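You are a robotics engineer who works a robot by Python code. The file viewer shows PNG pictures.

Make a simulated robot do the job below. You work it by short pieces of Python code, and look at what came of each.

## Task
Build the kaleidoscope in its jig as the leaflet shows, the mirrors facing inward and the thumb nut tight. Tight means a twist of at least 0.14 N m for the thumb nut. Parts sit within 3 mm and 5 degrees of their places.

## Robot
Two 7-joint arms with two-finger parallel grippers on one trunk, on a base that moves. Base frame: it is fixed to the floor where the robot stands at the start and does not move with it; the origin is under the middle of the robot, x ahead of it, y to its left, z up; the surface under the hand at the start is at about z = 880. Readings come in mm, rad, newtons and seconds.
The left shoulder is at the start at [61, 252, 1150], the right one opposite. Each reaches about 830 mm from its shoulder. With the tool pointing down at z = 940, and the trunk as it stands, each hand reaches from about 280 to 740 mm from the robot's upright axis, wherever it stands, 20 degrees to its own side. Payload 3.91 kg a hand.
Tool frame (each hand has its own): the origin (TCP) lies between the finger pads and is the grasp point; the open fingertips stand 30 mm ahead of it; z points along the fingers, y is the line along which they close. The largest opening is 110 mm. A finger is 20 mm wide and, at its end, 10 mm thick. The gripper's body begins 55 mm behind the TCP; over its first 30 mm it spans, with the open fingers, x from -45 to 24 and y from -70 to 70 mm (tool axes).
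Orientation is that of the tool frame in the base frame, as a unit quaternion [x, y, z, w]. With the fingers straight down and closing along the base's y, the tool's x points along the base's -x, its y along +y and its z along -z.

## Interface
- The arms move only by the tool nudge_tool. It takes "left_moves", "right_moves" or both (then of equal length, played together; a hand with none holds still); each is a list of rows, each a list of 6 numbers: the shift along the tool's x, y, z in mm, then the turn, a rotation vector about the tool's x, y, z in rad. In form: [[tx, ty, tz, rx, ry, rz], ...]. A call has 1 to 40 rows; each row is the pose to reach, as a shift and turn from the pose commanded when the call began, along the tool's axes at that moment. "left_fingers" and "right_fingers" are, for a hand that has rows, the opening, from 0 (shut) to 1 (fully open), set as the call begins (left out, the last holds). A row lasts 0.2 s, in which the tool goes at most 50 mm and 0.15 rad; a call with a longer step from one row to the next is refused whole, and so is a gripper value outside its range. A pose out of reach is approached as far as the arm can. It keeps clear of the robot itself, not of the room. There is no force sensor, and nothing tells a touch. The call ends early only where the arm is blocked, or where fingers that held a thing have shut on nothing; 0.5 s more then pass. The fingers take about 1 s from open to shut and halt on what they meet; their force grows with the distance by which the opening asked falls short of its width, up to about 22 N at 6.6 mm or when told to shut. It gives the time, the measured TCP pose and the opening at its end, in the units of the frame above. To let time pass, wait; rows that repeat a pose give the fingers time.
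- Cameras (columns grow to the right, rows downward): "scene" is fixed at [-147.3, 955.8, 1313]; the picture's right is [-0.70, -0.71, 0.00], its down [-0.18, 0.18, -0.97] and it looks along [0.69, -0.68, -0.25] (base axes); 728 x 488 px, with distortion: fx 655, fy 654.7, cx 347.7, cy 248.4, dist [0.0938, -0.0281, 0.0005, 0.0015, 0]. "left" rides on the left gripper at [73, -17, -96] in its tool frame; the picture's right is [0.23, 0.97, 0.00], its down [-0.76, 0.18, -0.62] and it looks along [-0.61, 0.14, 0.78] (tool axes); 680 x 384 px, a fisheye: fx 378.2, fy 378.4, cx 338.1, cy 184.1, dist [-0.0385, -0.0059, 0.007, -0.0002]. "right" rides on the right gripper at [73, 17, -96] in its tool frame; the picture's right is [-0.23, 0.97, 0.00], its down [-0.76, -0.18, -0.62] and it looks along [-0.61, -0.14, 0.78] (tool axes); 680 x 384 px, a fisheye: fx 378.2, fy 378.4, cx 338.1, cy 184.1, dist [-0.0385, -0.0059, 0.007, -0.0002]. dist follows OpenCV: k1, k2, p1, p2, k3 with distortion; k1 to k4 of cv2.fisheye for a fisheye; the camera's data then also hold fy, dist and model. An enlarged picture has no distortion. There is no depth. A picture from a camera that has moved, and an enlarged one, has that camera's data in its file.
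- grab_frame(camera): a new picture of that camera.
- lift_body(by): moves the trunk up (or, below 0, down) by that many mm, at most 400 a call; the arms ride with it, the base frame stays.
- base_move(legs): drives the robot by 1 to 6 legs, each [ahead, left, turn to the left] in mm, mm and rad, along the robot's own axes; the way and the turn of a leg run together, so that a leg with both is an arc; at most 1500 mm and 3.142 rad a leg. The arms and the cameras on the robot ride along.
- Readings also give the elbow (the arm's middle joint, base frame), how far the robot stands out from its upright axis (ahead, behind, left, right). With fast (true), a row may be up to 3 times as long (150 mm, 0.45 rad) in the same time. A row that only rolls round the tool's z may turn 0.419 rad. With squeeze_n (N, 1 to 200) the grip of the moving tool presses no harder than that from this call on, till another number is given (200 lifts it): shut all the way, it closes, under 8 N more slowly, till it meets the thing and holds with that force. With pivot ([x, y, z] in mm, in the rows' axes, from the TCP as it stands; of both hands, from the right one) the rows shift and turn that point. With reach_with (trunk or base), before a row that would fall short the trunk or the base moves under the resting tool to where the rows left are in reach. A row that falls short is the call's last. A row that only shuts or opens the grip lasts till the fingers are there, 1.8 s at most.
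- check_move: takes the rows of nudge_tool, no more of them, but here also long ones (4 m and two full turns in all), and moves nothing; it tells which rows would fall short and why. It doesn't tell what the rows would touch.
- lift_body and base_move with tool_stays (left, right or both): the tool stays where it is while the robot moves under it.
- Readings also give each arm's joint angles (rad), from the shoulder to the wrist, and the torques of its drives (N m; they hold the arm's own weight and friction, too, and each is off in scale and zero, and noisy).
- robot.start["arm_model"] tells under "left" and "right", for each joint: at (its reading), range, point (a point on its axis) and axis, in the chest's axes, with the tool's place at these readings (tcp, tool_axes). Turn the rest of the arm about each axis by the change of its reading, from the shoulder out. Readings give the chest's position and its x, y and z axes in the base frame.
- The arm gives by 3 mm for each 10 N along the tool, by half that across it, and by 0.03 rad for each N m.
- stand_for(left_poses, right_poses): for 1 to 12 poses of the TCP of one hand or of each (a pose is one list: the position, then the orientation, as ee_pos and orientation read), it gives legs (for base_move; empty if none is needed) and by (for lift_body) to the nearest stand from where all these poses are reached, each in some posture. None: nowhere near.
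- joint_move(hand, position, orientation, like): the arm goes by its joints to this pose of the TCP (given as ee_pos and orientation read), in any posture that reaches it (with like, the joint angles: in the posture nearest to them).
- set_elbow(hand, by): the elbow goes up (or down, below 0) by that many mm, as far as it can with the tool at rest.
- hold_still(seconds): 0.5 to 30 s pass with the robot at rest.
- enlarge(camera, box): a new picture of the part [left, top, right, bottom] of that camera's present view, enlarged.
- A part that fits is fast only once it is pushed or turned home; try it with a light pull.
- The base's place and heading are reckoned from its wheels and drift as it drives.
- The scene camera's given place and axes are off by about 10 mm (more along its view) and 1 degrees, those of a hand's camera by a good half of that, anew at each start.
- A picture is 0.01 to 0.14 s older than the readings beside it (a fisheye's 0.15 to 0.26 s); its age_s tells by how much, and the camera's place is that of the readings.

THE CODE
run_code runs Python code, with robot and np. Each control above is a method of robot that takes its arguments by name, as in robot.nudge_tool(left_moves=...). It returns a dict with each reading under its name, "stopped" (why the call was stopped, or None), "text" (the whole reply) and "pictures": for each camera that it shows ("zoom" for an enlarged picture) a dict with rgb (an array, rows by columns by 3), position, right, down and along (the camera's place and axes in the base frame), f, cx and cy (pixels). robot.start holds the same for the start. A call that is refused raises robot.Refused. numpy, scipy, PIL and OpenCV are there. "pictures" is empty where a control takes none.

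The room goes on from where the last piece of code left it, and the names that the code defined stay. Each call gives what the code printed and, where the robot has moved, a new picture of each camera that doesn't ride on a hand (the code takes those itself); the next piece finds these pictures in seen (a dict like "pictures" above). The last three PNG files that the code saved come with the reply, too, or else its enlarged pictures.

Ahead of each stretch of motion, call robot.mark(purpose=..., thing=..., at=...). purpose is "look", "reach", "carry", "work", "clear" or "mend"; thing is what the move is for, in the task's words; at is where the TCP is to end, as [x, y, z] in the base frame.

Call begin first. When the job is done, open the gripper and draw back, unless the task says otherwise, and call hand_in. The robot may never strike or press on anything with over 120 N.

Request:
begin()

```text
The code runs in /workdir/runs/start0.
time: 0.0
left_ee_pos: [254.3, 261.8, 1299.6]
left_orientation: [0.0, 1.0, 0.0, 0.0]
left_finger_gap: 109.9
left_joint angles: [0.435, 2.262, 0.934, 2.019, -0.506, 1.85, -2.166]
left_joint torques: [4.1, 6.96, 3.32, -5.87, 0.04, -0.05, 0.04]
left_elbow: [78.4, 488.5, 1378.8]
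right_ee_pos: [362.7, 32.6, 1308.0]
right_orientation: [0.001, 1.0, -0.001, 0.0]
right_finger_gap: 109.9
right_joint angles: [2.644, 0.038, -1.236, 1.318, -0.993, 2.011, -1.621]
right_joint torques: [14.11, 3.27, 5.2, -3.23, -0.03, 0.09, 0.11]
right_elbow: [324.4, -236.9, 1351.7]
trunk travel left (down, up): [-412.0, 102.0]
robot x, y, heading: [-4.0, 0.2, 0.004]
stands out: [419.0, 286.0, 571.0, 317.0]
chest position: [42.5, 0.9, 1158.1]
chest axes: [[0.9021, 0.0, -0.4315], [0.0, 1.0, 0.0], [0.4315, 0.0, 0.9021]]
at 0 s; pictures: scene
```

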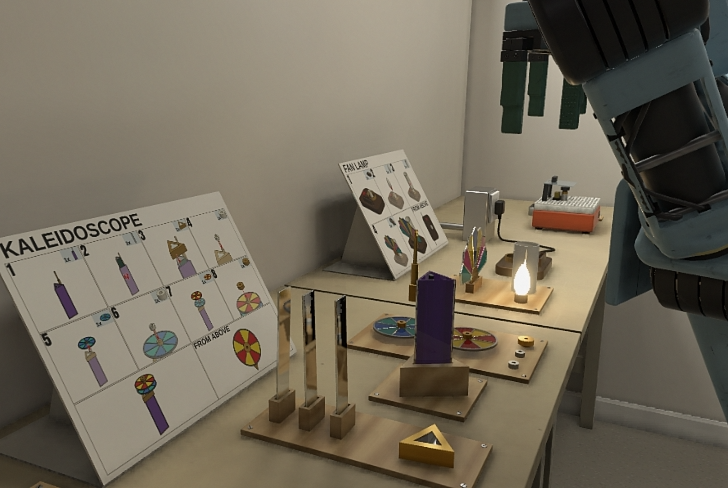

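```python
from PIL import Image
import cv2
def save(p,name):
    Image.fromarray(p['rgb'] if isinstance(p,dict) else p).save(name)
print(robot.start.keys())
print(robot.start['arm_model'])
for i,b in enumerate([[0,185,300,488],[0,225,150,345],[120,200,270,320]]):
    r=robot.enlarge(camera='scene',box=b)
    save(r['pictures']['zoom'],f'z{i}.png')
    print(r['text'])
print({k:v for k,v in r['pictures']['zoom'].items() if k!='rgb'})
```

```text
dict_keys(['stopped', 'text', 'time', 'left_ee_pos', 'left_orientation', 'left_finger_gap', 'left_joint angles', 'left_joint torques', 'left_elbow', 'right_ee_pos', 'right_orientation', 'right_finger_gap', 'right_joint angles', 'right_joint torques', 'right_elbow', 'trunk travel left (down, up)', 'robot x, y, heading', 'stands out', 'chest position', 'chest axes', 'pictures', 'arm_model'])
{'left': {'at': [0.43546, 2.26212, 0.93445, 2.019, -0.50702, 1.85057, -2.16543], 'range': [[-1.15192, 2.96706], [-0.40143, 2.56563], [-2.56563, 2.56563], [0.03491, 2.51327], [-2.86234, 2.86234], [-2.00713, 2.00713], [-3.00197, 3.00197]], 'point': [[20.0, 182.0, 0.0], [20.0, 252.0, 0.0], [-6.8, 328.9, 57.7], [-61.2, 493.0, 216.8], [-28.8, 428.9, 290.3], [47.8, 262.6, 390.9], [71.5, 262.6, 341.3]], 'axis': [[0.0, -1.0, 0.0], [0.9067, 0.0, 0.4218], [0.2689, -0.7704, -0.5781], [0.9223, 0.3789, -0.0758], [-0.3666, 0.796, -0.4817], [0.7471, 0.5604, 0.3576], [-0.4318, 0.0, 0.902]], 'slides': [False, False, False, False, False, False, False], 'tcp': [129.8, 262.6, 219.5], 'tool_axes': [[-0.902, -0.0002, -0.4318], [-0.0001, 1.0, -0.0001], [0.4318, 0.0, -0.902]]}, 'right': {'at': [2.64348, 0.03875, -1.23622, 1.31772, -0.99239, 2.00992, -1.62089], 'range': [[-1.15192, 2.96706], [-0.40143, 2.56563], [-2.56563, 2.56563], [0.03491, 2.51327], [-2.86234, 2.86234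], [-2.00713, 2.00713], [-3.00197, 3.00197]], 'point': [[20.0, -182.0, 0.0], [20.0, -252.0, 0.0], [67.7, -255.9, 87.6], [170.8, -236.6, 297.8], [172.6, -155.9, 361.5], [142.8, 32.9, 445.6], [166.6, 32.9, 396.0]], 'axis': [[0.0, -1.0, 0.0], [0.8784, 0.0, -0.4779], [0.4775, -0.0388, 0.8778], [-0.8358, -0.3281, 0.4402], [-0.1428, 0.9041, 0.4028], [-0.9008, 0.0499, -0.4313], [0.4318, -0.0002, -0.902]], 'slides': [False, False, False, False, False, False, False], 'tcp': [224.9, 32.9, 274.2], 'tool_axes': [[-0.902, -0.0003, -0.4318], [-0.0002, 1.0, -0.0003], [0.4318, -0.0002, -0.902]]}}
1.62 times; it has an f, cx and cy of its own
4.08 times; it has an f, cx and cy of its own
4.05 times; it has an f, cx and cy of its own
{'position': array([-147.3,  955.8, 1313. ]), 'right': array([-0.6997, -0.7145,  0.    ]), 'down': array([-0.1815,  0.1777, -0.9672]), 'along': array([ 0.691 , -0.6767, -0.254 ]), 'f': 2653.4, 'cx': 977.9, 'cy': 195.8, 'age_s': 0.016}
at 0 s; pictures: z0.png, z1.png, z2.png
```

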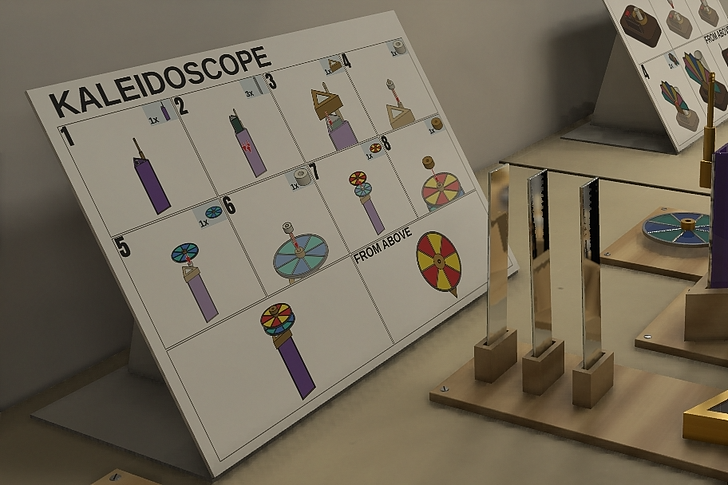

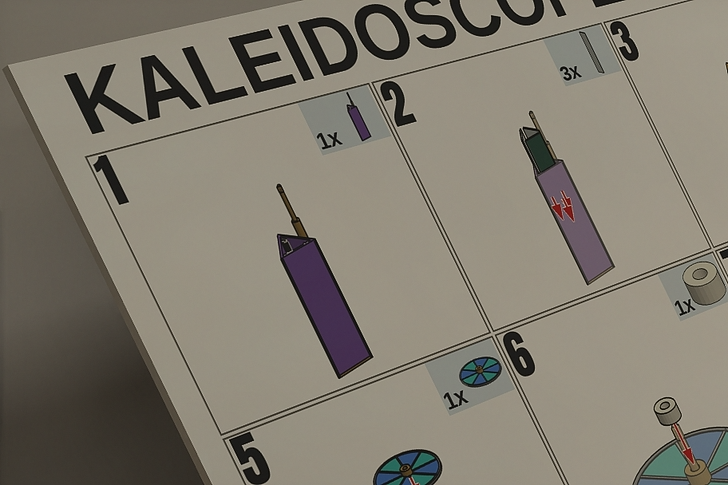

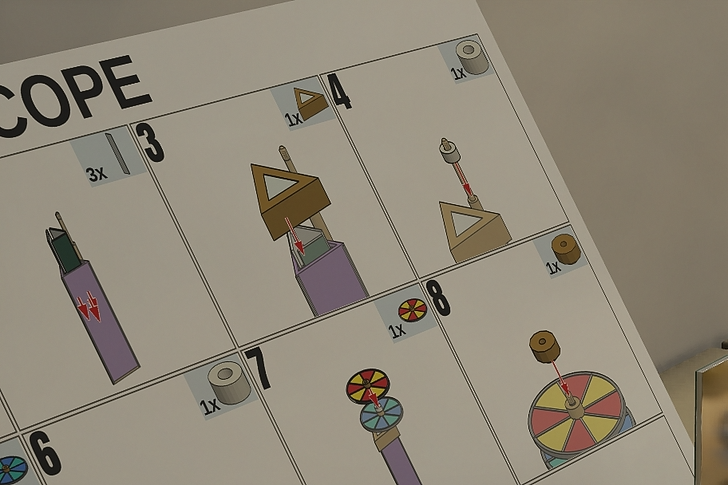

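```python
for i,b in enumerate([[40,290,190,390],[80,320,290,460],[230,200,570,488]]):
    r=robot.enlarge(camera='scene',box=b)
    save(r['pictures']['zoom'],f'z{i}.png')
```

```text
at 0 s; pictures: z0.png, z1.png, z2.png
```

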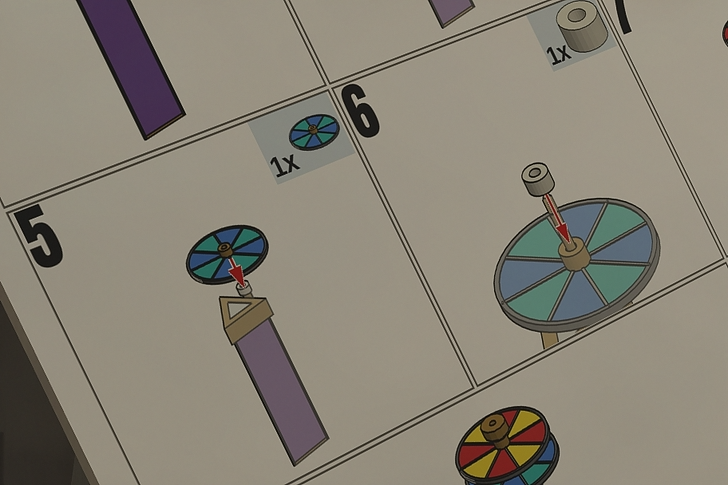

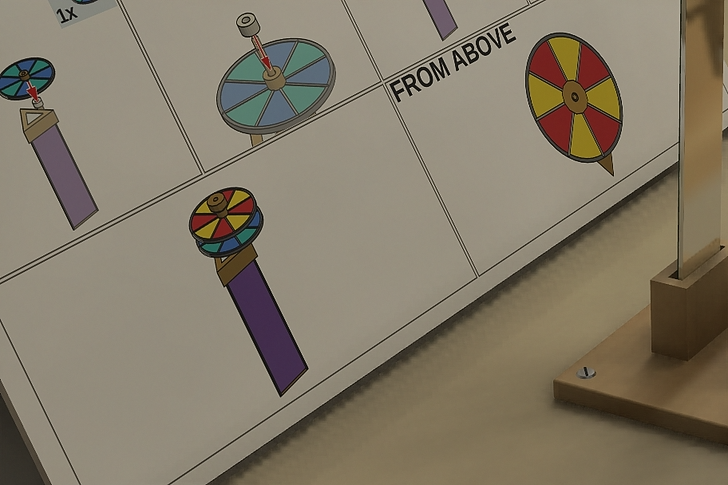

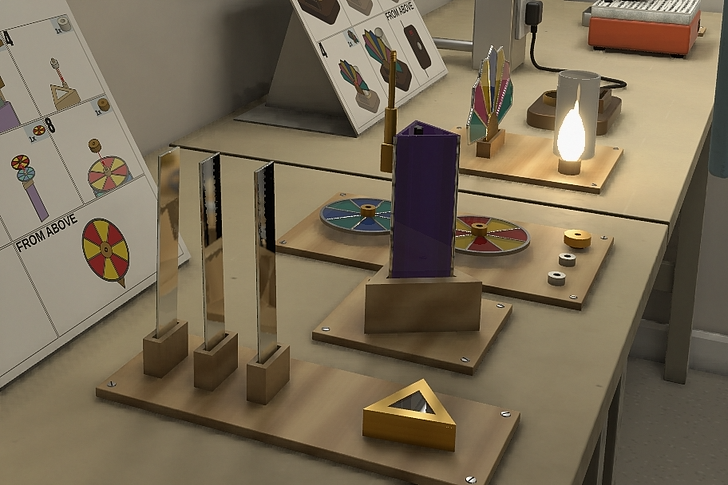

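```python
for i,b in enumerate([[250,280,430,445],[365,215,495,335],[430,310,550,390]]):
    r=robot.enlarge(camera='scene',box=b)
    save(r['pictures']['zoom'],f'z{i}.png')
```

```text
at 0 s; pictures: z0.png, z1.png, z2.png
```

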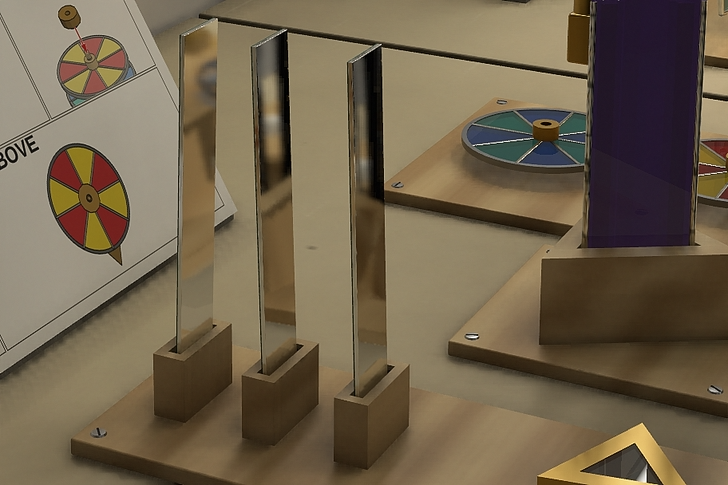

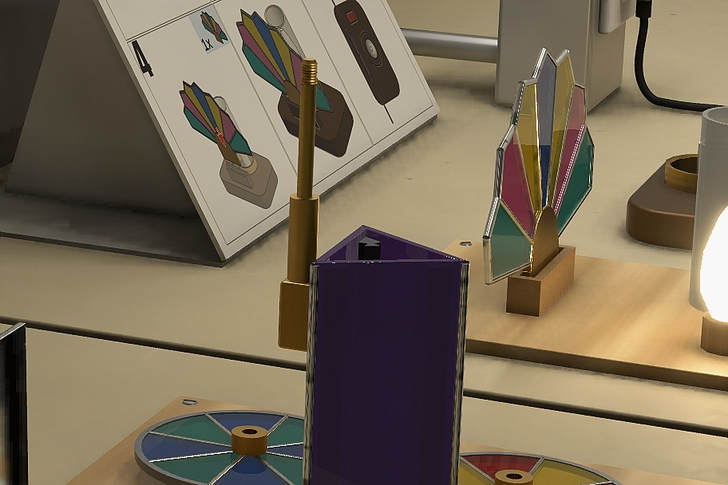

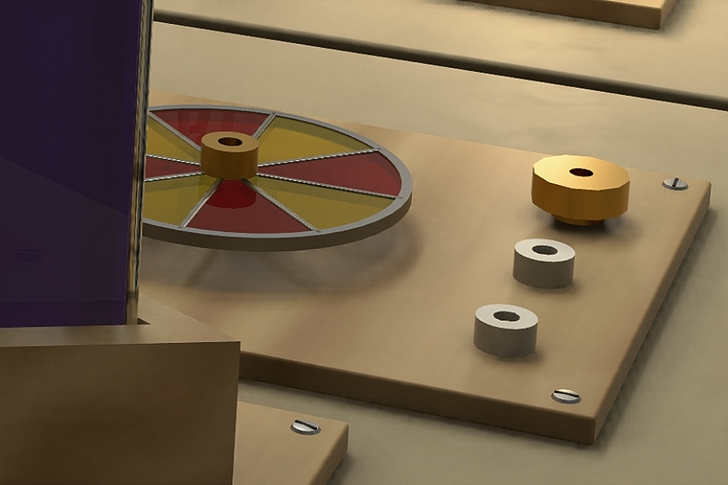

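```python
for c in ['left','right']:
    r=robot.grab_frame(camera=c)
    save(r['pictures'][c],f'{c}.png')
    print({k:v for k,v in r['pictures'][c].items() if k!='rgb'})
```

```text
{'position': array([ 182.5,  246.3, 1394.7]), 'right': array([-2.269e-01,  9.739e-01, -9.000e-04]), 'down': array([0.7617, 0.1781, 0.623 ]), 'along': array([ 0.607 ,  0.1407, -0.7822]), 'f': 378.2, 'cx': 338.1, 'cy': 184.1, 'fy': 378.4, 'dist': array([-0.0385, -0.0059,  0.007 , -0.0002]), 'model': 'fisheye', 'age_s': 0.231}
{'position': array([ 291.2,   50.3, 1403.4]), 'right': array([ 2.258e-01,  9.742e-01, -8.000e-04]), 'down': array([ 0.7613, -0.1759,  0.624 ]), 'along': array([ 0.6077, -0.1415, -0.7814]), 'f': 378.2, 'cx': 338.1, 'cy': 184.1, 'fy': 378.4, 'dist': array([-0.0385, -0.0059,  0.007 , -0.0002]), 'model': 'fisheye', 'age_s': 0.227}
at 0 s; pictures: left.png, right.png
```

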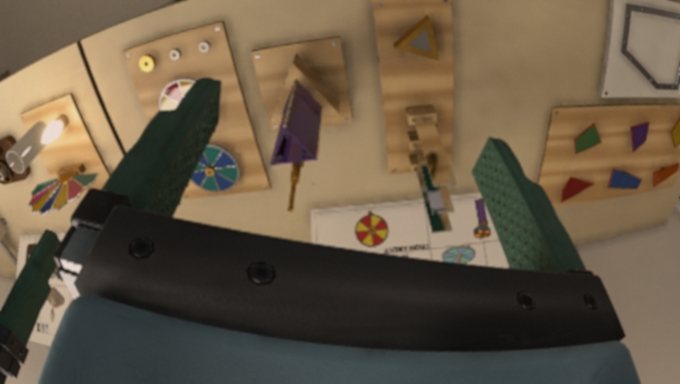

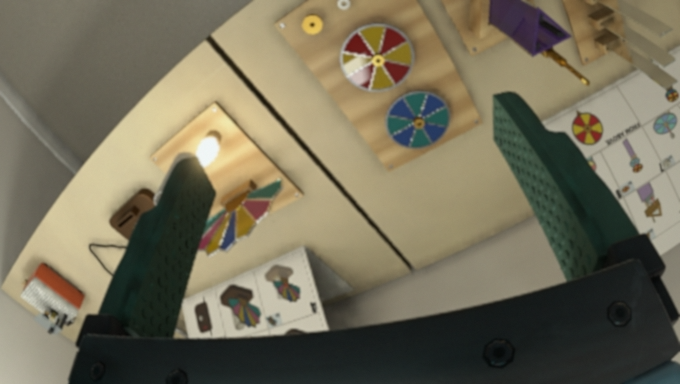

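```python
from scipy.spatial.transform import Rotation as Rot
from scipy.optimize import least_squares
np.set_printoptions(precision=3,suppress=True,linewidth=160)
P={}
def zoom(cam,box,name):
    r=robot.enlarge(camera=cam,box=[int(v) for v in box])
    p=r['pictures']['zoom']; P[name]=p; save(p,name+'.png')
    return p
def grab(cam,name):
    r=robot.grab_frame(camera=cam)
    p=r['pictures'][cam]; P[name]=p; save(p,name+'.png')
    return p
def meta(p): return {k:v for k,v in p.items() if k!='rgb'}
p=zoom('left',[240,30,400,220],'L_tube'); print(meta(p),p['rgb'].shape)
p=zoom('left',[360,80,500,240],'L_mir'); print(meta(p),p['rgb'].shape)
p=zoom('left',[360,0,480,80],'L_cap'); print(meta(p),p['rgb'].shape)
```

```text
{'position': array([ 182.5,  246.3, 1394.7]), 'right': array([-0.227,  0.974, -0.001]), 'down': array([0.762, 0.178, 0.623]), 'along': array([ 0.607,  0.141, -0.782]), 'f': 1247.6, 'cx': 407.3, 'cy': 557.8, 'age_s': 0.231} (680, 680, 3)
{'position': array([ 182.5,  246.3, 1394.7]), 'right': array([-0.227,  0.974, -0.001]), 'down': array([0.762, 0.178, 0.623]), 'along': array([ 0.607,  0.141, -0.782]), 'f': 1459.3, 'cx': -49.4, 'cy': 445.8, 'age_s': 0.231} (680, 680, 3)
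{'position': array([ 182.5,  246.3, 1394.7]), 'right': array([-0.227,  0.974, -0.001]), 'down': array([0.762, 0.178, 0.623]), 'along': array([ 0.607,  0.141, -0.782]), 'f': 1790.6, 'cx': -107.3, 'cy': 1104.3, 'age_s': 0.231} (680, 680, 3)
at 0 s; pictures: L_tube.png, L_mir.png, L_cap.png
```

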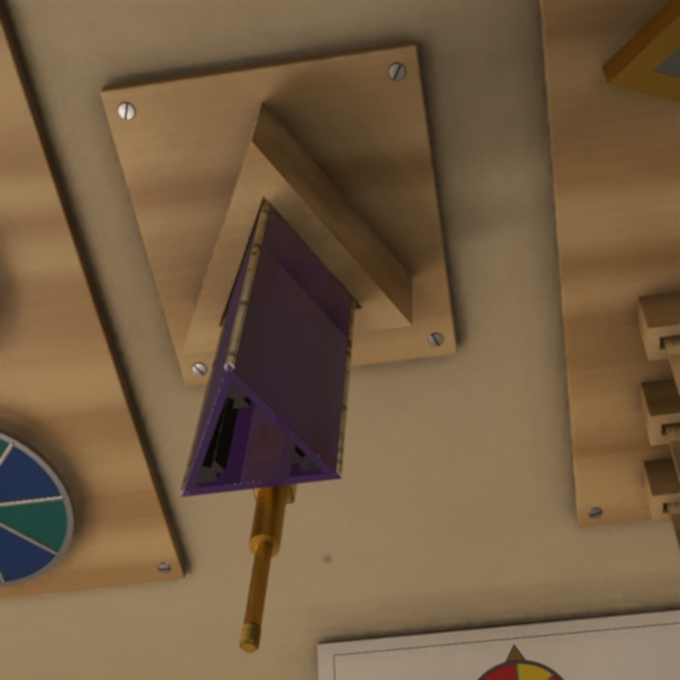

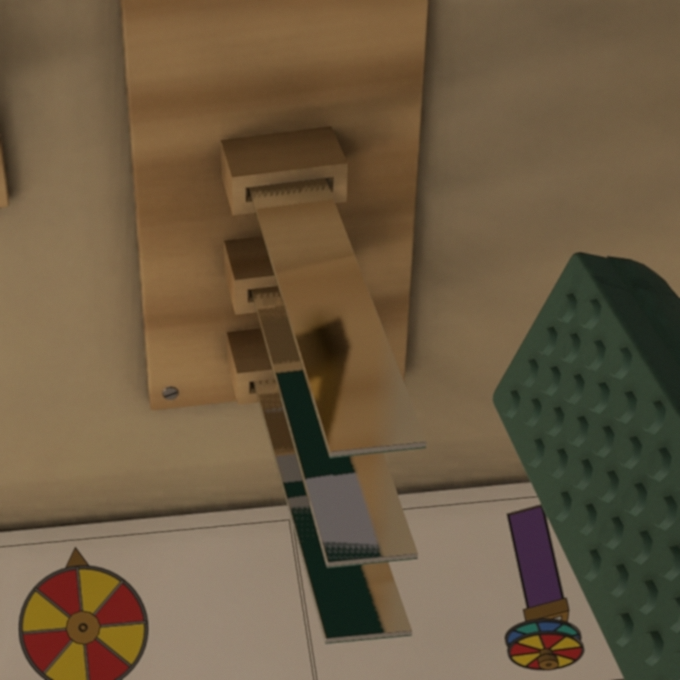

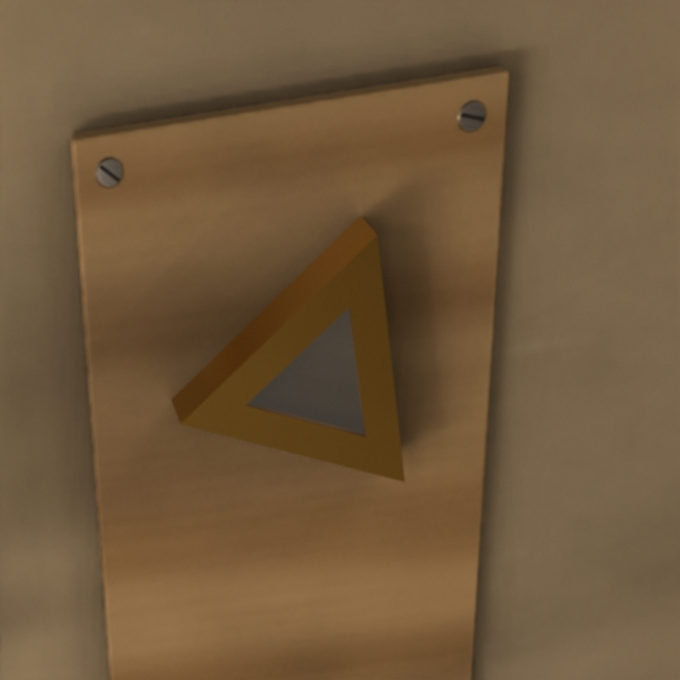

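```python
p=zoom('left',[262,112,328,178],'L_mouth'); print(meta(p))
p=zoom('right',[510,0,600,90],'R_mouth'); print(meta(p))
p=zoom('scene',[405,255,465,295],'S_mouth'); print(meta(p))
```

```text
{'position': array([ 182.5,  246.3, 1394.7]), 'right': array([-0.227,  0.974, -0.001]), 'down': array([0.762, 0.178, 0.623]), 'along': array([ 0.607,  0.141, -0.782]), 'f': 2536.7, 'cx': 636.8, 'cy': 609.0, 'age_s': 0.231}
{'position': array([ 291.2,   50.3, 1403.4]), 'right': array([ 0.226,  0.974, -0.001]), 'down': array([ 0.761, -0.176,  0.624]), 'along': array([ 0.608, -0.141, -0.781]), 'f': 1455.1, 'cx': -737.4, 'cy': 1039.3, 'age_s': 0.227}
{'position': array([-147.3,  955.8, 1313. ]), 'right': array([-0.7  , -0.715,  0.   ]), 'down': array([-0.181,  0.178, -0.967]), 'along': array([ 0.691, -0.677, -0.254]), 'f': 7954.6, 'cx': -693.0, 'cy': -80.3, 'age_s': 0.016}
at 0 s; pictures: L_mouth.png, R_mouth.png, S_mouth.png
```

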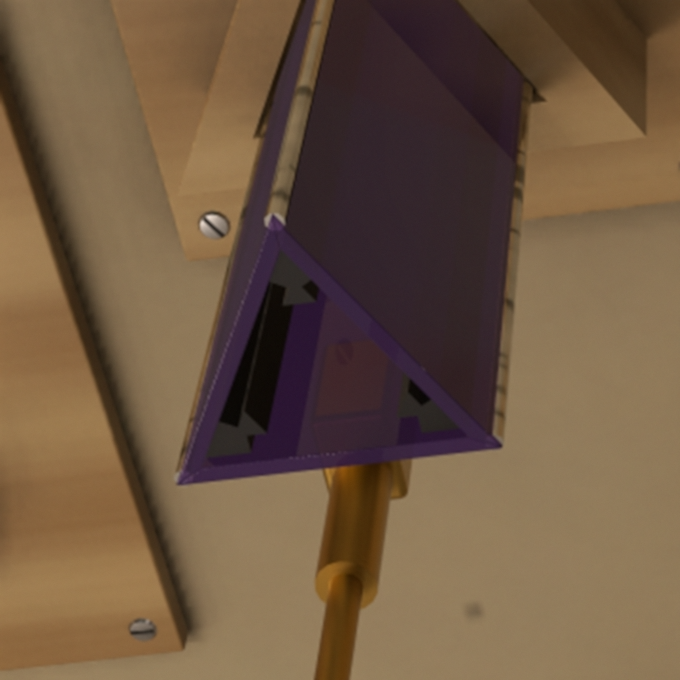

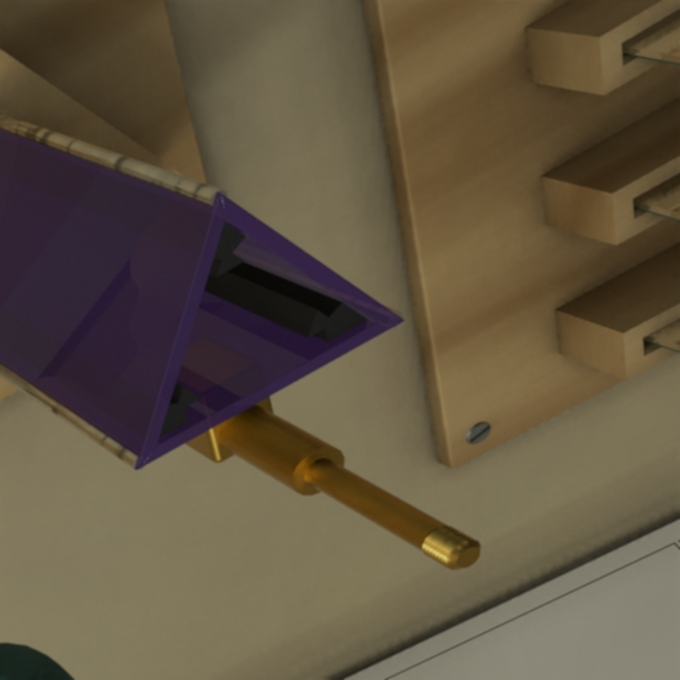

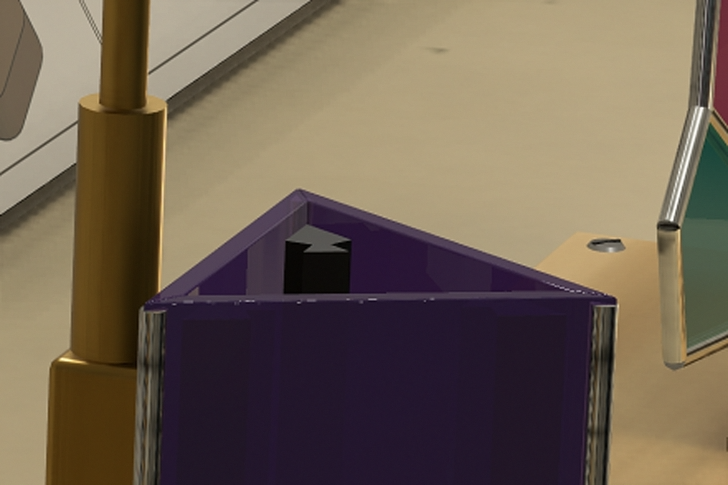

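```python
def camR(p): 
    M=np.array([p['right'],p['down'],p['along']]).T
    U,_,Vt=np.linalg.svd(M); return U@Vt
def nrm(p,u,v):
    fy=p.get('fy',p['f'])
    K=np.array([[p['f'],0,p['cx']],[0,fy,p['cy']],[0,0,1.]])
    pt=np.array([[[u,v]]],float)
    if 'dist' in p:
        if p.get('model')=='fisheye': q=cv2.fisheye.undistortPoints(pt,K,np.array(p['dist'],float))
        else: q=cv2.undistortPoints(pt,K,np.array(p['dist'],float))
        return np.array([q[0,0,0],q[0,0,1],1.])
    return np.array([(u-p['cx'])/p['f'],(v-p['cy'])/fy,1.])
def ray(p,u,v):
    d=camR(p)@nrm(p,u,v); return np.array(p['position'],float),d/np.linalg.norm(d)
def tri(obs):
    A=np.zeros((3,3));b=np.zeros(3);rs=[]
    for n,u,v in obs:
        o,d=ray(P[n],u,v); M=np.eye(3)-np.outer(d,d);A+=M;b+=M@o;rs.append((o,M))
    X=np.linalg.solve(A,b); return X,[round(float(np.linalg.norm(M@(X-o))),2) for o,M in rs]
def onz(n,u,v,z):
    o,d=ray(P[n],u,v); return o+d*(z-o[2])/d[2]
def projc(p,c):
    c=np.atleast_2d(c).astype(float)
    fy=p.get('fy',p['f'])
    K=np.array([[p['f'],0,p['cx']],[0,fy,p['cy']],[0,0,1.]])
    if 'dist' in p:
        if p.get('model')=='fisheye': q,_=cv2.fisheye.projectPoints(c[None],np.zeros(3),np.zeros(3),K,np.array(p['dist'],float))
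        else: q,_=cv2.projectPoints(c,np.zeros(3),np.zeros(3),K,np.array(p['dist'],float))
        return q.reshape(-1,2)
    return np.c_[p['f']*c[:,0]/c[:,2]+p['cx'],fy*c[:,1]/c[:,2]+p['cy']]
def proj(p,X):
    return projc(p,(np.atleast_2d(X)-p['position'])@camR(p))
print('near',tri([('L_mouth',275,216),('R_mouth',220,193),('S_mouth',617,298)]))
print('right',tri([('L_mouth',178,484),('R_mouth',138,468),('S_mouth',300,189)]))
print('left',tri([('L_mouth',502,446),('R_mouth',403,320),('S_mouth',143,303)]))
print('near',tri([('L_mouth',275,216),('R_mouth',220,193)]))
print('right',tri([('L_mouth',178,484),('R_mouth',138,468)]))
print('left',tri([('L_mouth',502,446),('R_mouth',403,320)]))
print('tip',tri([('L_tube',249,646),('R_mouth',464,555)]))
grab('left','L0');grab('right','R0');grab('scene','S0');
zoom('left',[115,15,275,200],'L_parts');zoom('right',[270,0,490,175],'R_parts');zoom('right',[560,0,680,100],'R_mir');
```

```text
near (array([ 385.066,  235.146, 1042.129]), [5.77, 6.25, 11.72])
right (array([ 440.366,  225.596, 1042.622]), [5.53, 7.37, 12.87])
left (array([ 419.779,  278.147, 1043.909]), [4.97, 6.87, 11.69])
near (array([ 387.908,  236.296, 1049.106]), [0.34, 0.34])
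right (array([ 444.482,  227.761, 1047.32 ]), [0.94, 0.94])
left (array([ 422.585,  279.255, 1050.026]), [1.0, 1.0])
tip (array([ 446.371,  258.432, 1115.276]), [2.2, 2.2])
at 0 s; pictures: L_parts.png, R_parts.png, R_mir.png
```

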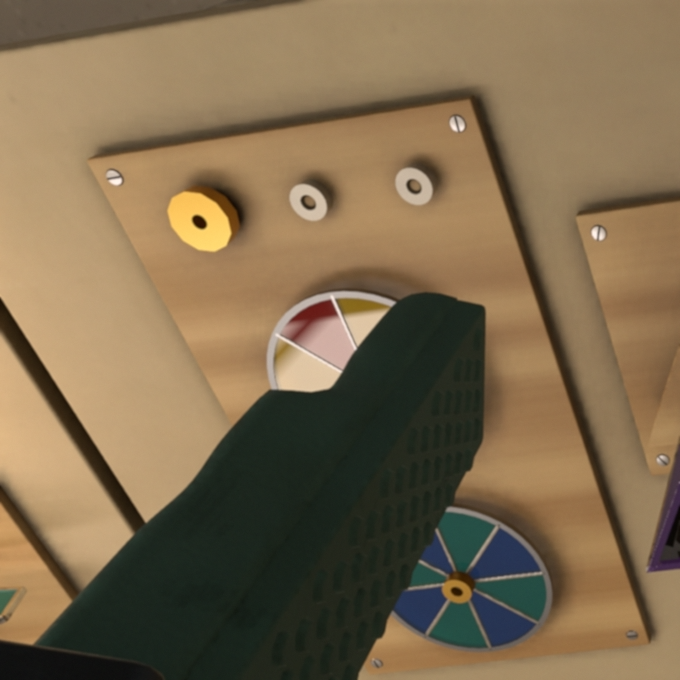

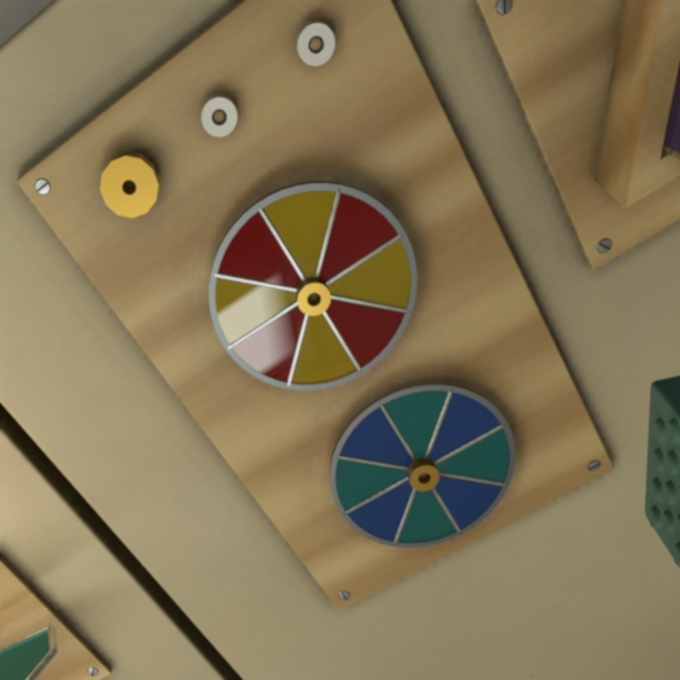

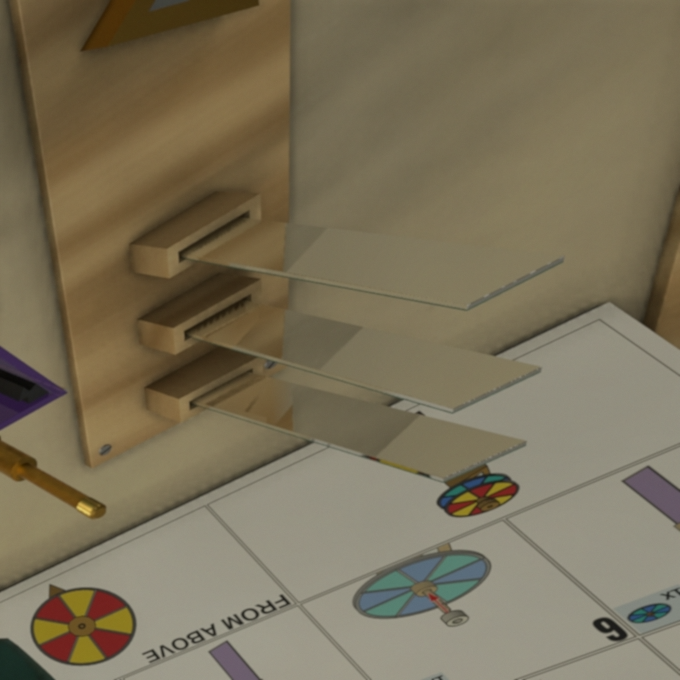

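```python
zoom('scene',[235,280,415,445],'S_mir');zoom('scene',[360,385,510,488],'S_cap');zoom('scene',[430,310,550,390],'S_parts');
```

```text
at 0 s; pictures: S_mir.png, S_cap.png, S_parts.png
```

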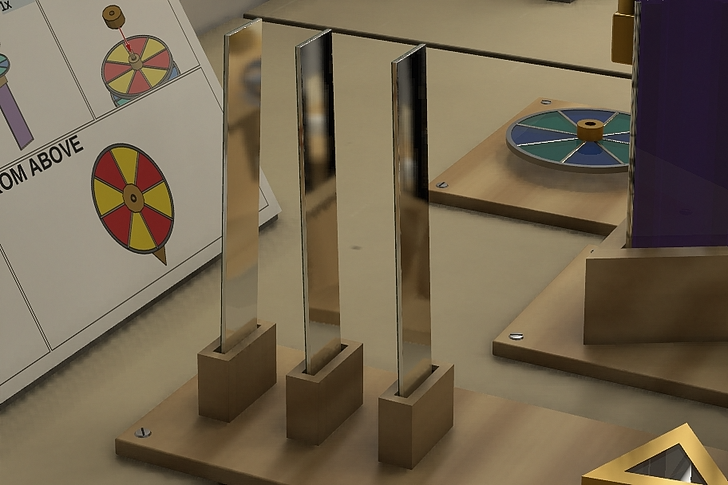

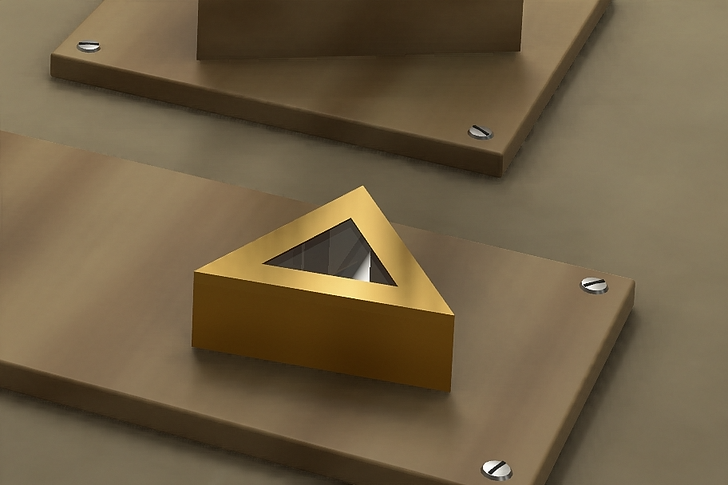

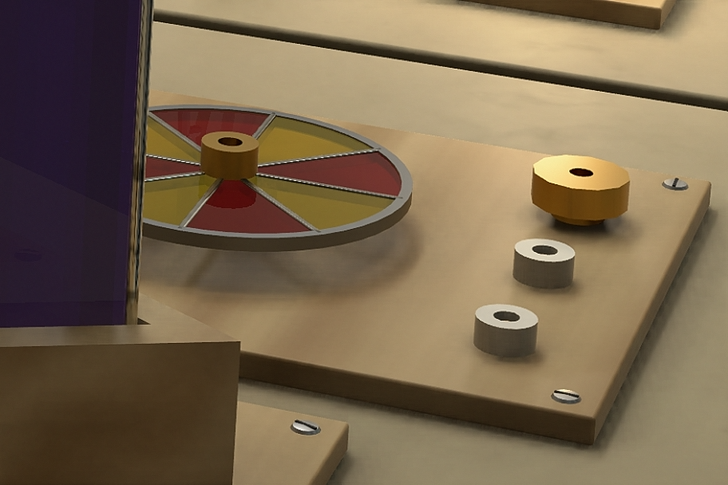

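```python
def camof(n): return {'L':'left','R':'right','S':'scene'}[n[0]]
OBS={
'J1':[('L_tube',126,111),('L_parts',598,233),('R_parts',504,5),('S_parts',305,426)],
'J2':[('L_tube',397,72),('S_cap',480,131)],
'J3':[('L_tube',199,369),('L_mouth',214,225),('R_parts',604,245)],
'J4':[('L_tube',435,339),('S_cap',89,45),('S_mir',516,336)],
'M1':[('L_cap',109,172),('S_cap',594,284)],
'M2':[('L_cap',472,116),('S_cap',497,468)],
'M3':[('L_tube',596,512),('L_mir',170,392),('R_mouth',478,432),('R_mir',105,449)],
'W1':[('L_parts',114,177),('R_parts',42,187),('S_parts',675,183)],
'W2':[('L_parts',457,123),('S_parts',566,395)],
'W3':[('L_parts',377,663),('R_parts',345,595),('S_mir',546,101)],
'W4':[('L_mouth',143,629),('L_parts',631,634),('R_parts',594,465),('S_mir',442,184)],
'nut':[('L_parts',199,221),('R_parts',129,187),('S_parts',581,172)],
'spA':[('L_parts',308,202),('R_parts',219,117),('S_parts',545,249.5)],
'spB':[('L_parts',414,186),('R_parts',316,44),('S_parts',506,316)],
'red':[('R_parts',314,299),('S_parts',230,141.5)],
'blue':[('L_parts',457,591),('R_parts',424,478),('S_mir',590.5,123.5)],
'Tn':[('L_mouth',275,216),('R_mouth',220,193),('S_mouth',617,298)],
'Tr':[('L_mouth',178,484),('R_mouth',138,468),('S_mouth',300,189)],
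'Tl':[('L_mouth',502,446),('R_mouth',403,320),('S_mouth',143,303)],
'm1r':[('L_mir',330,454),('R_mir',468,308),('S_mir',424,44)],
'm1l':[('L_mir',425,445),('R_mir',564,259),('S_mir',394,62)],
'm2r':[('L_mir',327,564),('R_mir',453,409),('S_mir',330,30)],
'm2l':[('L_mir',416,556),('R_mir',541,369),('S_mir',298,46)],
'm3r':[('L_mir',326,640),('R_mir',445,480),('S_mir',260,19)],
'm3l':[('L_mir',411,633),('R_mir',526,442),('S_mir',226,35)],
'c1':[('L_cap',378,236),('S_cap',454,315)],
'c2':[('L_cap',182,423),('S_cap',363,185)],
'c3':[('L_cap',405,481),('S_cap',194,271)],
}
COR={c:np.zeros(6) for c in ['left','right','scene']}
def cpose(n,cor=None):
    p=P[n]; k=(cor or COR)[camof(n)]; R=camR(p)
    return np.array(p['position'],float)+R@k[:3], R@Rot.from_rotvec(k[3:]).as_matrix()
def cproj(n,X,cor=None):
    o,R=cpose(n,cor); return projc(P[n],(np.atleast_2d(X)-o)@R)
def cray(n,u,v):
    o,R=cpose(n); d=R@nrm(P[n],u,v); return o,d/np.linalg.norm(d)
def ctri(obs):
    A=np.zeros((3,3));b=np.zeros(3);rs=[]
    for n,u,v in obs:
        o,d=cray(n,u,v); M=np.eye(3)-np.outer(d,d);A+=M;b+=M@o;rs.append((o,M))
    X=np.linalg.solve(A,b); return X,[round(float(np.linalg.norm(M@(X-o))),2) for o,M in rs]
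def conz(n,u,v,z):
    o,d=cray(n,u,v); return o+d*(z-o[2])/d[2]
def ba():
    global PT
    names=list(OBS); X0=np.array([tri(OBS[k])[0] for k in names])
    cams=['left','right','scene']
    sig={'left':[3.5]*3+[.006]*3,'right':[3.5]*3+[.006]*3,'scene':[7,7,14]+[.012]*3}
    def f(x):
        cor={c:x[6*i:6*i+6] for i,c in enumerate(cams)}; X=x[18:].reshape(-1,3); r=[]
        for k,Xk in zip(names,X):
            for n,u,v in OBS[k]: r+=list((cproj(n,Xk,cor)[0]-[u,v])/1.0)
        for c in cams: r+=list(cor[c]/sig[c])
        zs=np.array([X[i][2] for i,k in enumerate(names) if k[0] in 'JMW'])
        r+=list((zs-zs.mean())/0.15)
        return np.array(r)
    s=least_squares(f,np.r_[np.zeros(18),X0.ravel()],x_scale=np.r_[[1,1,1,.002,.002,.002]*3,np.ones(X0.size)])
    for i,c in enumerate(cams): COR[c]=s.x[6*i:6*i+6]
    PT=dict(zip(names,s.x[18:].reshape(-1,3)))
    print('rms',np.sqrt(np.mean(s.fun**2)),COR)
    for k in names: print(k,PT[k],[round(float(np.linalg.norm(cproj(n,PT[k])[0]-[u,v])),1) for n,u,v in OBS[k]])
ba()
for a,b in [('Tn','Tr'),('Tr','Tl'),('Tl','Tn'),('m1r','m1l'),('m2r','m2l'),('m3r','m3l'),('c1','c2'),('c2','c3'),('c3','c1'),('J1','J2'),('J1','J3'),('W1','W3'),('W2','W4'),('M1','M3')]:
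    d=PT[b]-PT[a]; print(a,b,np.linalg.norm(d).round(2),np.degrees(np.arctan2(d[1],d[0])).round(2))
```

```text
rms 0.5312446046278667 {'left': array([-1.132,  3.978, -6.727, -0.004, -0.006, -0.002]), 'right': array([ 1.237, -5.174,  7.217, -0.012,  0.005,  0.007]), 'scene': array([-0.896, -4.239, -6.485,  0.015, -0.013, -0.015])}
J1 [383.66  168.372 883.455] [0.2, 0.5, 0.2, 0.2]
J2 [342.769 274.451 883.469] [0.1, 0.1]
J3 [498.881 213.064 883.456] [0.3, 0.4, 1.0]
J4 [457.831 318.861 883.421] [0.6, 0.3, 0.6]
M1 [270.438 320.268 883.468] [0.3, 0.3]
M2 [236.885 407.158 883.505] [0.3, 0.5]
M3 [536.732 423.097 883.434] [1.3, 0.3, 0.6, 0.3]
W1 [408.342 -50.37  883.46 ] [0.1, 0.1, 0.1]
W2 [349.06  102.867 883.47 ] [0.3, 0.2]
W3 [684.369  56.68  883.473] [0.2, 0.3, 0.4]
W4 [625.08  209.663 883.472] [0.9, 1.4, 0.4, 0.5]
nut [414.861  -8.505 896.053] [0.4, 0.2, 0.3]
spA [396.557  38.776 891.09 ] [0.2, 0.1, 0.1]
spB [378.306  86.241 891.079] [0.2, 0.3, 0.3]
red [483.52   67.037 905.101] [0.1, 0.1]
blue [597.155 110.682 905.134] [0.3, 0.1, 0.3]
Tn [ 390.284  232.61  1055.057] [1.0, 1.3, 1.0]
Tr [ 445.182  223.969 1055.103] [1.2, 0.9, 0.9]
Tl [ 425.547  275.845 1054.94 ] [1.3, 1.1, 1.5]
m1r [ 424.903  415.284 1063.166] [0.4, 1.0, 0.4]
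m1l [ 414.966  441.397 1063.284] [0.4, 0.3, 0.2]
m2r [ 467.13   431.696 1062.959] [0.7, 0.6, 0.4]
m2l [ 457.377  457.653 1063.318] [0.4, 0.4, 0.4]
m3r [ 499.96   444.654 1063.156] [0.4, 1.1, 0.8]
m3l [ 490.165  470.695 1063.084] [0.5, 0.9, 0.5]
c1 [265.362 388.721 904.306] [0.5, 0.5]
c2 [321.593 355.063 904.499] [0.0, 0.0]
c3 [322.752 420.696 904.204] [0.1, 0.1]
Tn Tr 55.57 -8.94
Tr Tl 55.47 110.73
Tl Tn 55.79 -129.2
m1r m1l 27.94 110.83
m2r m2l 27.73 110.59
m3r m3l 27.82 110.61
c1 c2 65.53 -30.9
c2 c3 65.64 88.99
c3 c1 65.7 -150.88
J1 J2 113.69 111.08
J1 J3 123.58 21.2
W1 W3 296.06 21.2
W2 W4 295.96 21.15
M1 M3 285.46 21.11
at 0 s; pictures: none, as the robot has not moved
```

```python
zoom('scene',[150,228,210,285],'S_s3');zoom('scene',[95,240,155,305],'S_s2');zoom('scene',[385,220,475,310],'S_post');
```

```text
at 0 s; pictures: S_s3.png, S_s2.png, S_post.png
```

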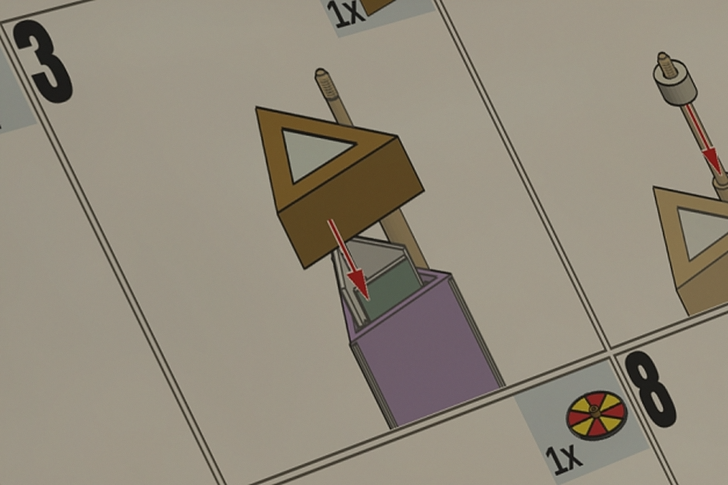

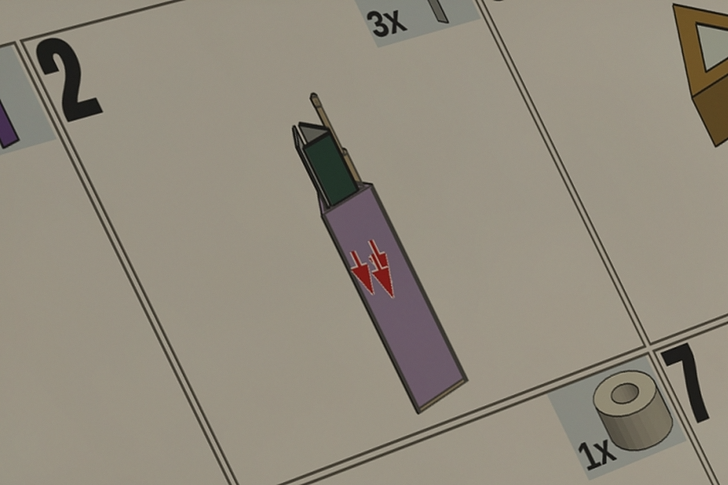

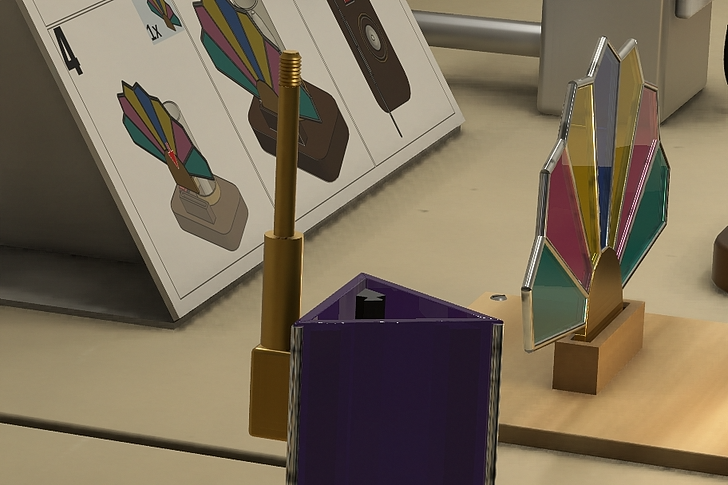

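```python
print('tip',ctri([('L_tube',249,646),('R_mouth',466,556),('S_post',290,51)]))
print('shoulder',ctri([('L_mouth',346,586),('R_mouth',320,471),('S_post',284,234)]))
print('rail apex r',ctri([('L_mouth',207,457),('S_mouth',307,225)]))
print('rail apex l',ctri([('L_mouth',461,430),('R_mouth',368,320)]))
TH=np.radians(21.1); U=np.array([np.cos(TH),np.sin(TH),0]); V=np.array([-np.sin(TH),np.cos(TH),0]); Z=np.array([0,0,1.])
TC=(PT['Tn']+PT['Tr']+PT['Tl'])/3; print(TC)
def rect(n,C,ax,ay,half,s=12,gain=1.0,grid=5):
    hx,hy=(half,half) if np.isscalar(half) else half
    a=(np.arange(int(2*hx*s))-hx*s)/s; b=(np.arange(int(2*hy*s))-hy*s)/s
    A,B=np.meshgrid(a,b); X=C+A.reshape(-1,1)*ax+B.reshape(-1,1)*ay
    q=cproj(n,X).astype(np.float32).reshape(len(b),len(a),2)
    im=cv2.remap(P[n]['rgb'],q[...,0],q[...,1],cv2.INTER_CUBIC)
    im=np.clip(im*gain,0,255).astype(np.uint8)
    if grid:
        for x in np.arange(-(hx//grid)*grid,hx,grid):
            for y in np.arange(-(hy//grid)*grid,hy,grid):
                cv2.circle(im,(int(round((x+hx)*s)),int(round((y+hy)*s))),1 if (x or y) else 3,(0,255,0),-1)
    return im
def zoomat(cam,X,half,name):
    n0=cam[0].upper()+'_cur'; grab(cam,n0)
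    u,v=cproj(n0,X)[0]; H,W=P[n0]['rgb'].shape[:2]
    hx=half*(1.49 if cam=='scene' else 1)
    u=np.clip(u,hx,W-hx); v=np.clip(v,half,H-half)
    return zoom(cam,[u-hx,v-half,u+hx,v+half],name)
zr=ctri([('L_mouth',207,457),('S_mouth',307,225)])[0][2]
zoomat('left',TC,28,'L_mouth2')
save(rect('L_mouth2',np.r_[TC[:2],zr],-V,-U,34,12,2.5),'rect.png')
```

```text
tip (array([ 447.654,  254.651, 1121.129]), [0.31, 0.13, 0.43])
shoulder (array([ 447.772,  254.734, 1071.145]), [0.21, 0.24, 0.14])
rail apex r (array([ 440.774,  227.815, 1052.165]), [0.11, 0.11])
rail apex l (array([ 423.783,  268.501, 1054.642]), [0.08, 0.08])
[ 420.338  244.142 1055.034]
at 0 s; pictures: L_cur.png, L_mouth2.png, rect.png
```

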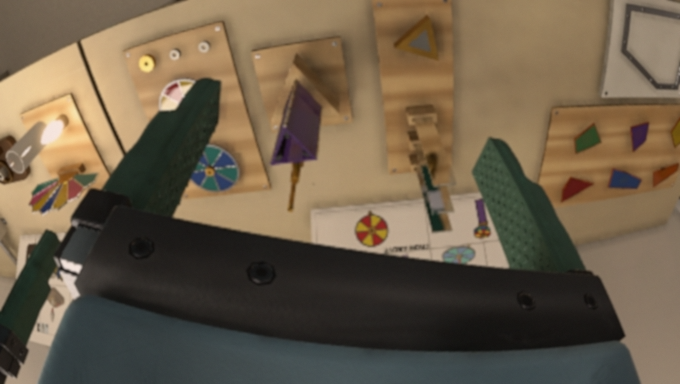

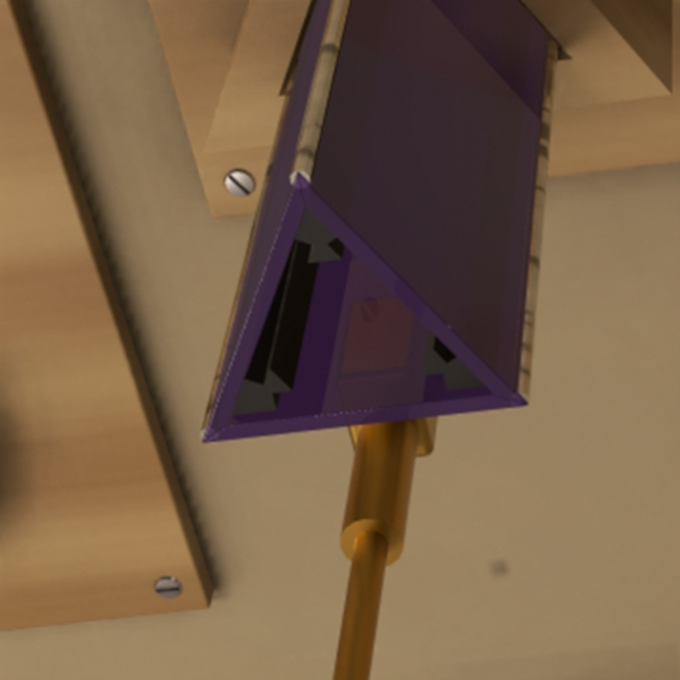

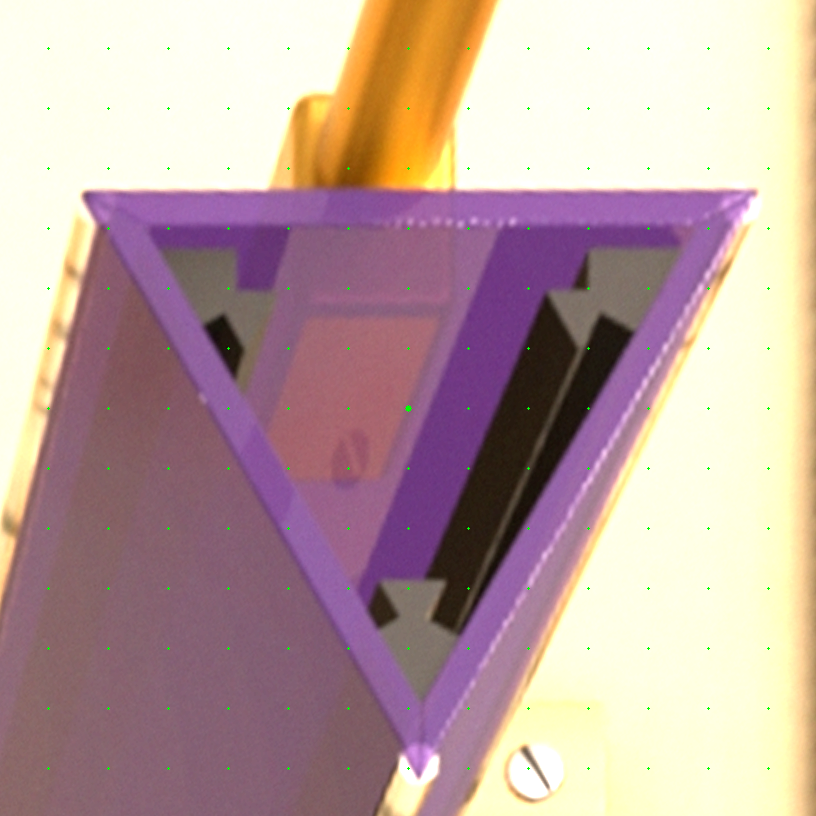

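```python
zoom('scene',[470,45,610,139],'S_fing');zoom('left',[160,60,250,150],'L_f1');zoom('left',[455,120,545,210],'L_f2');
```

```text
at 0 s; pictures: S_fing.png, L_f1.png, L_f2.png
```

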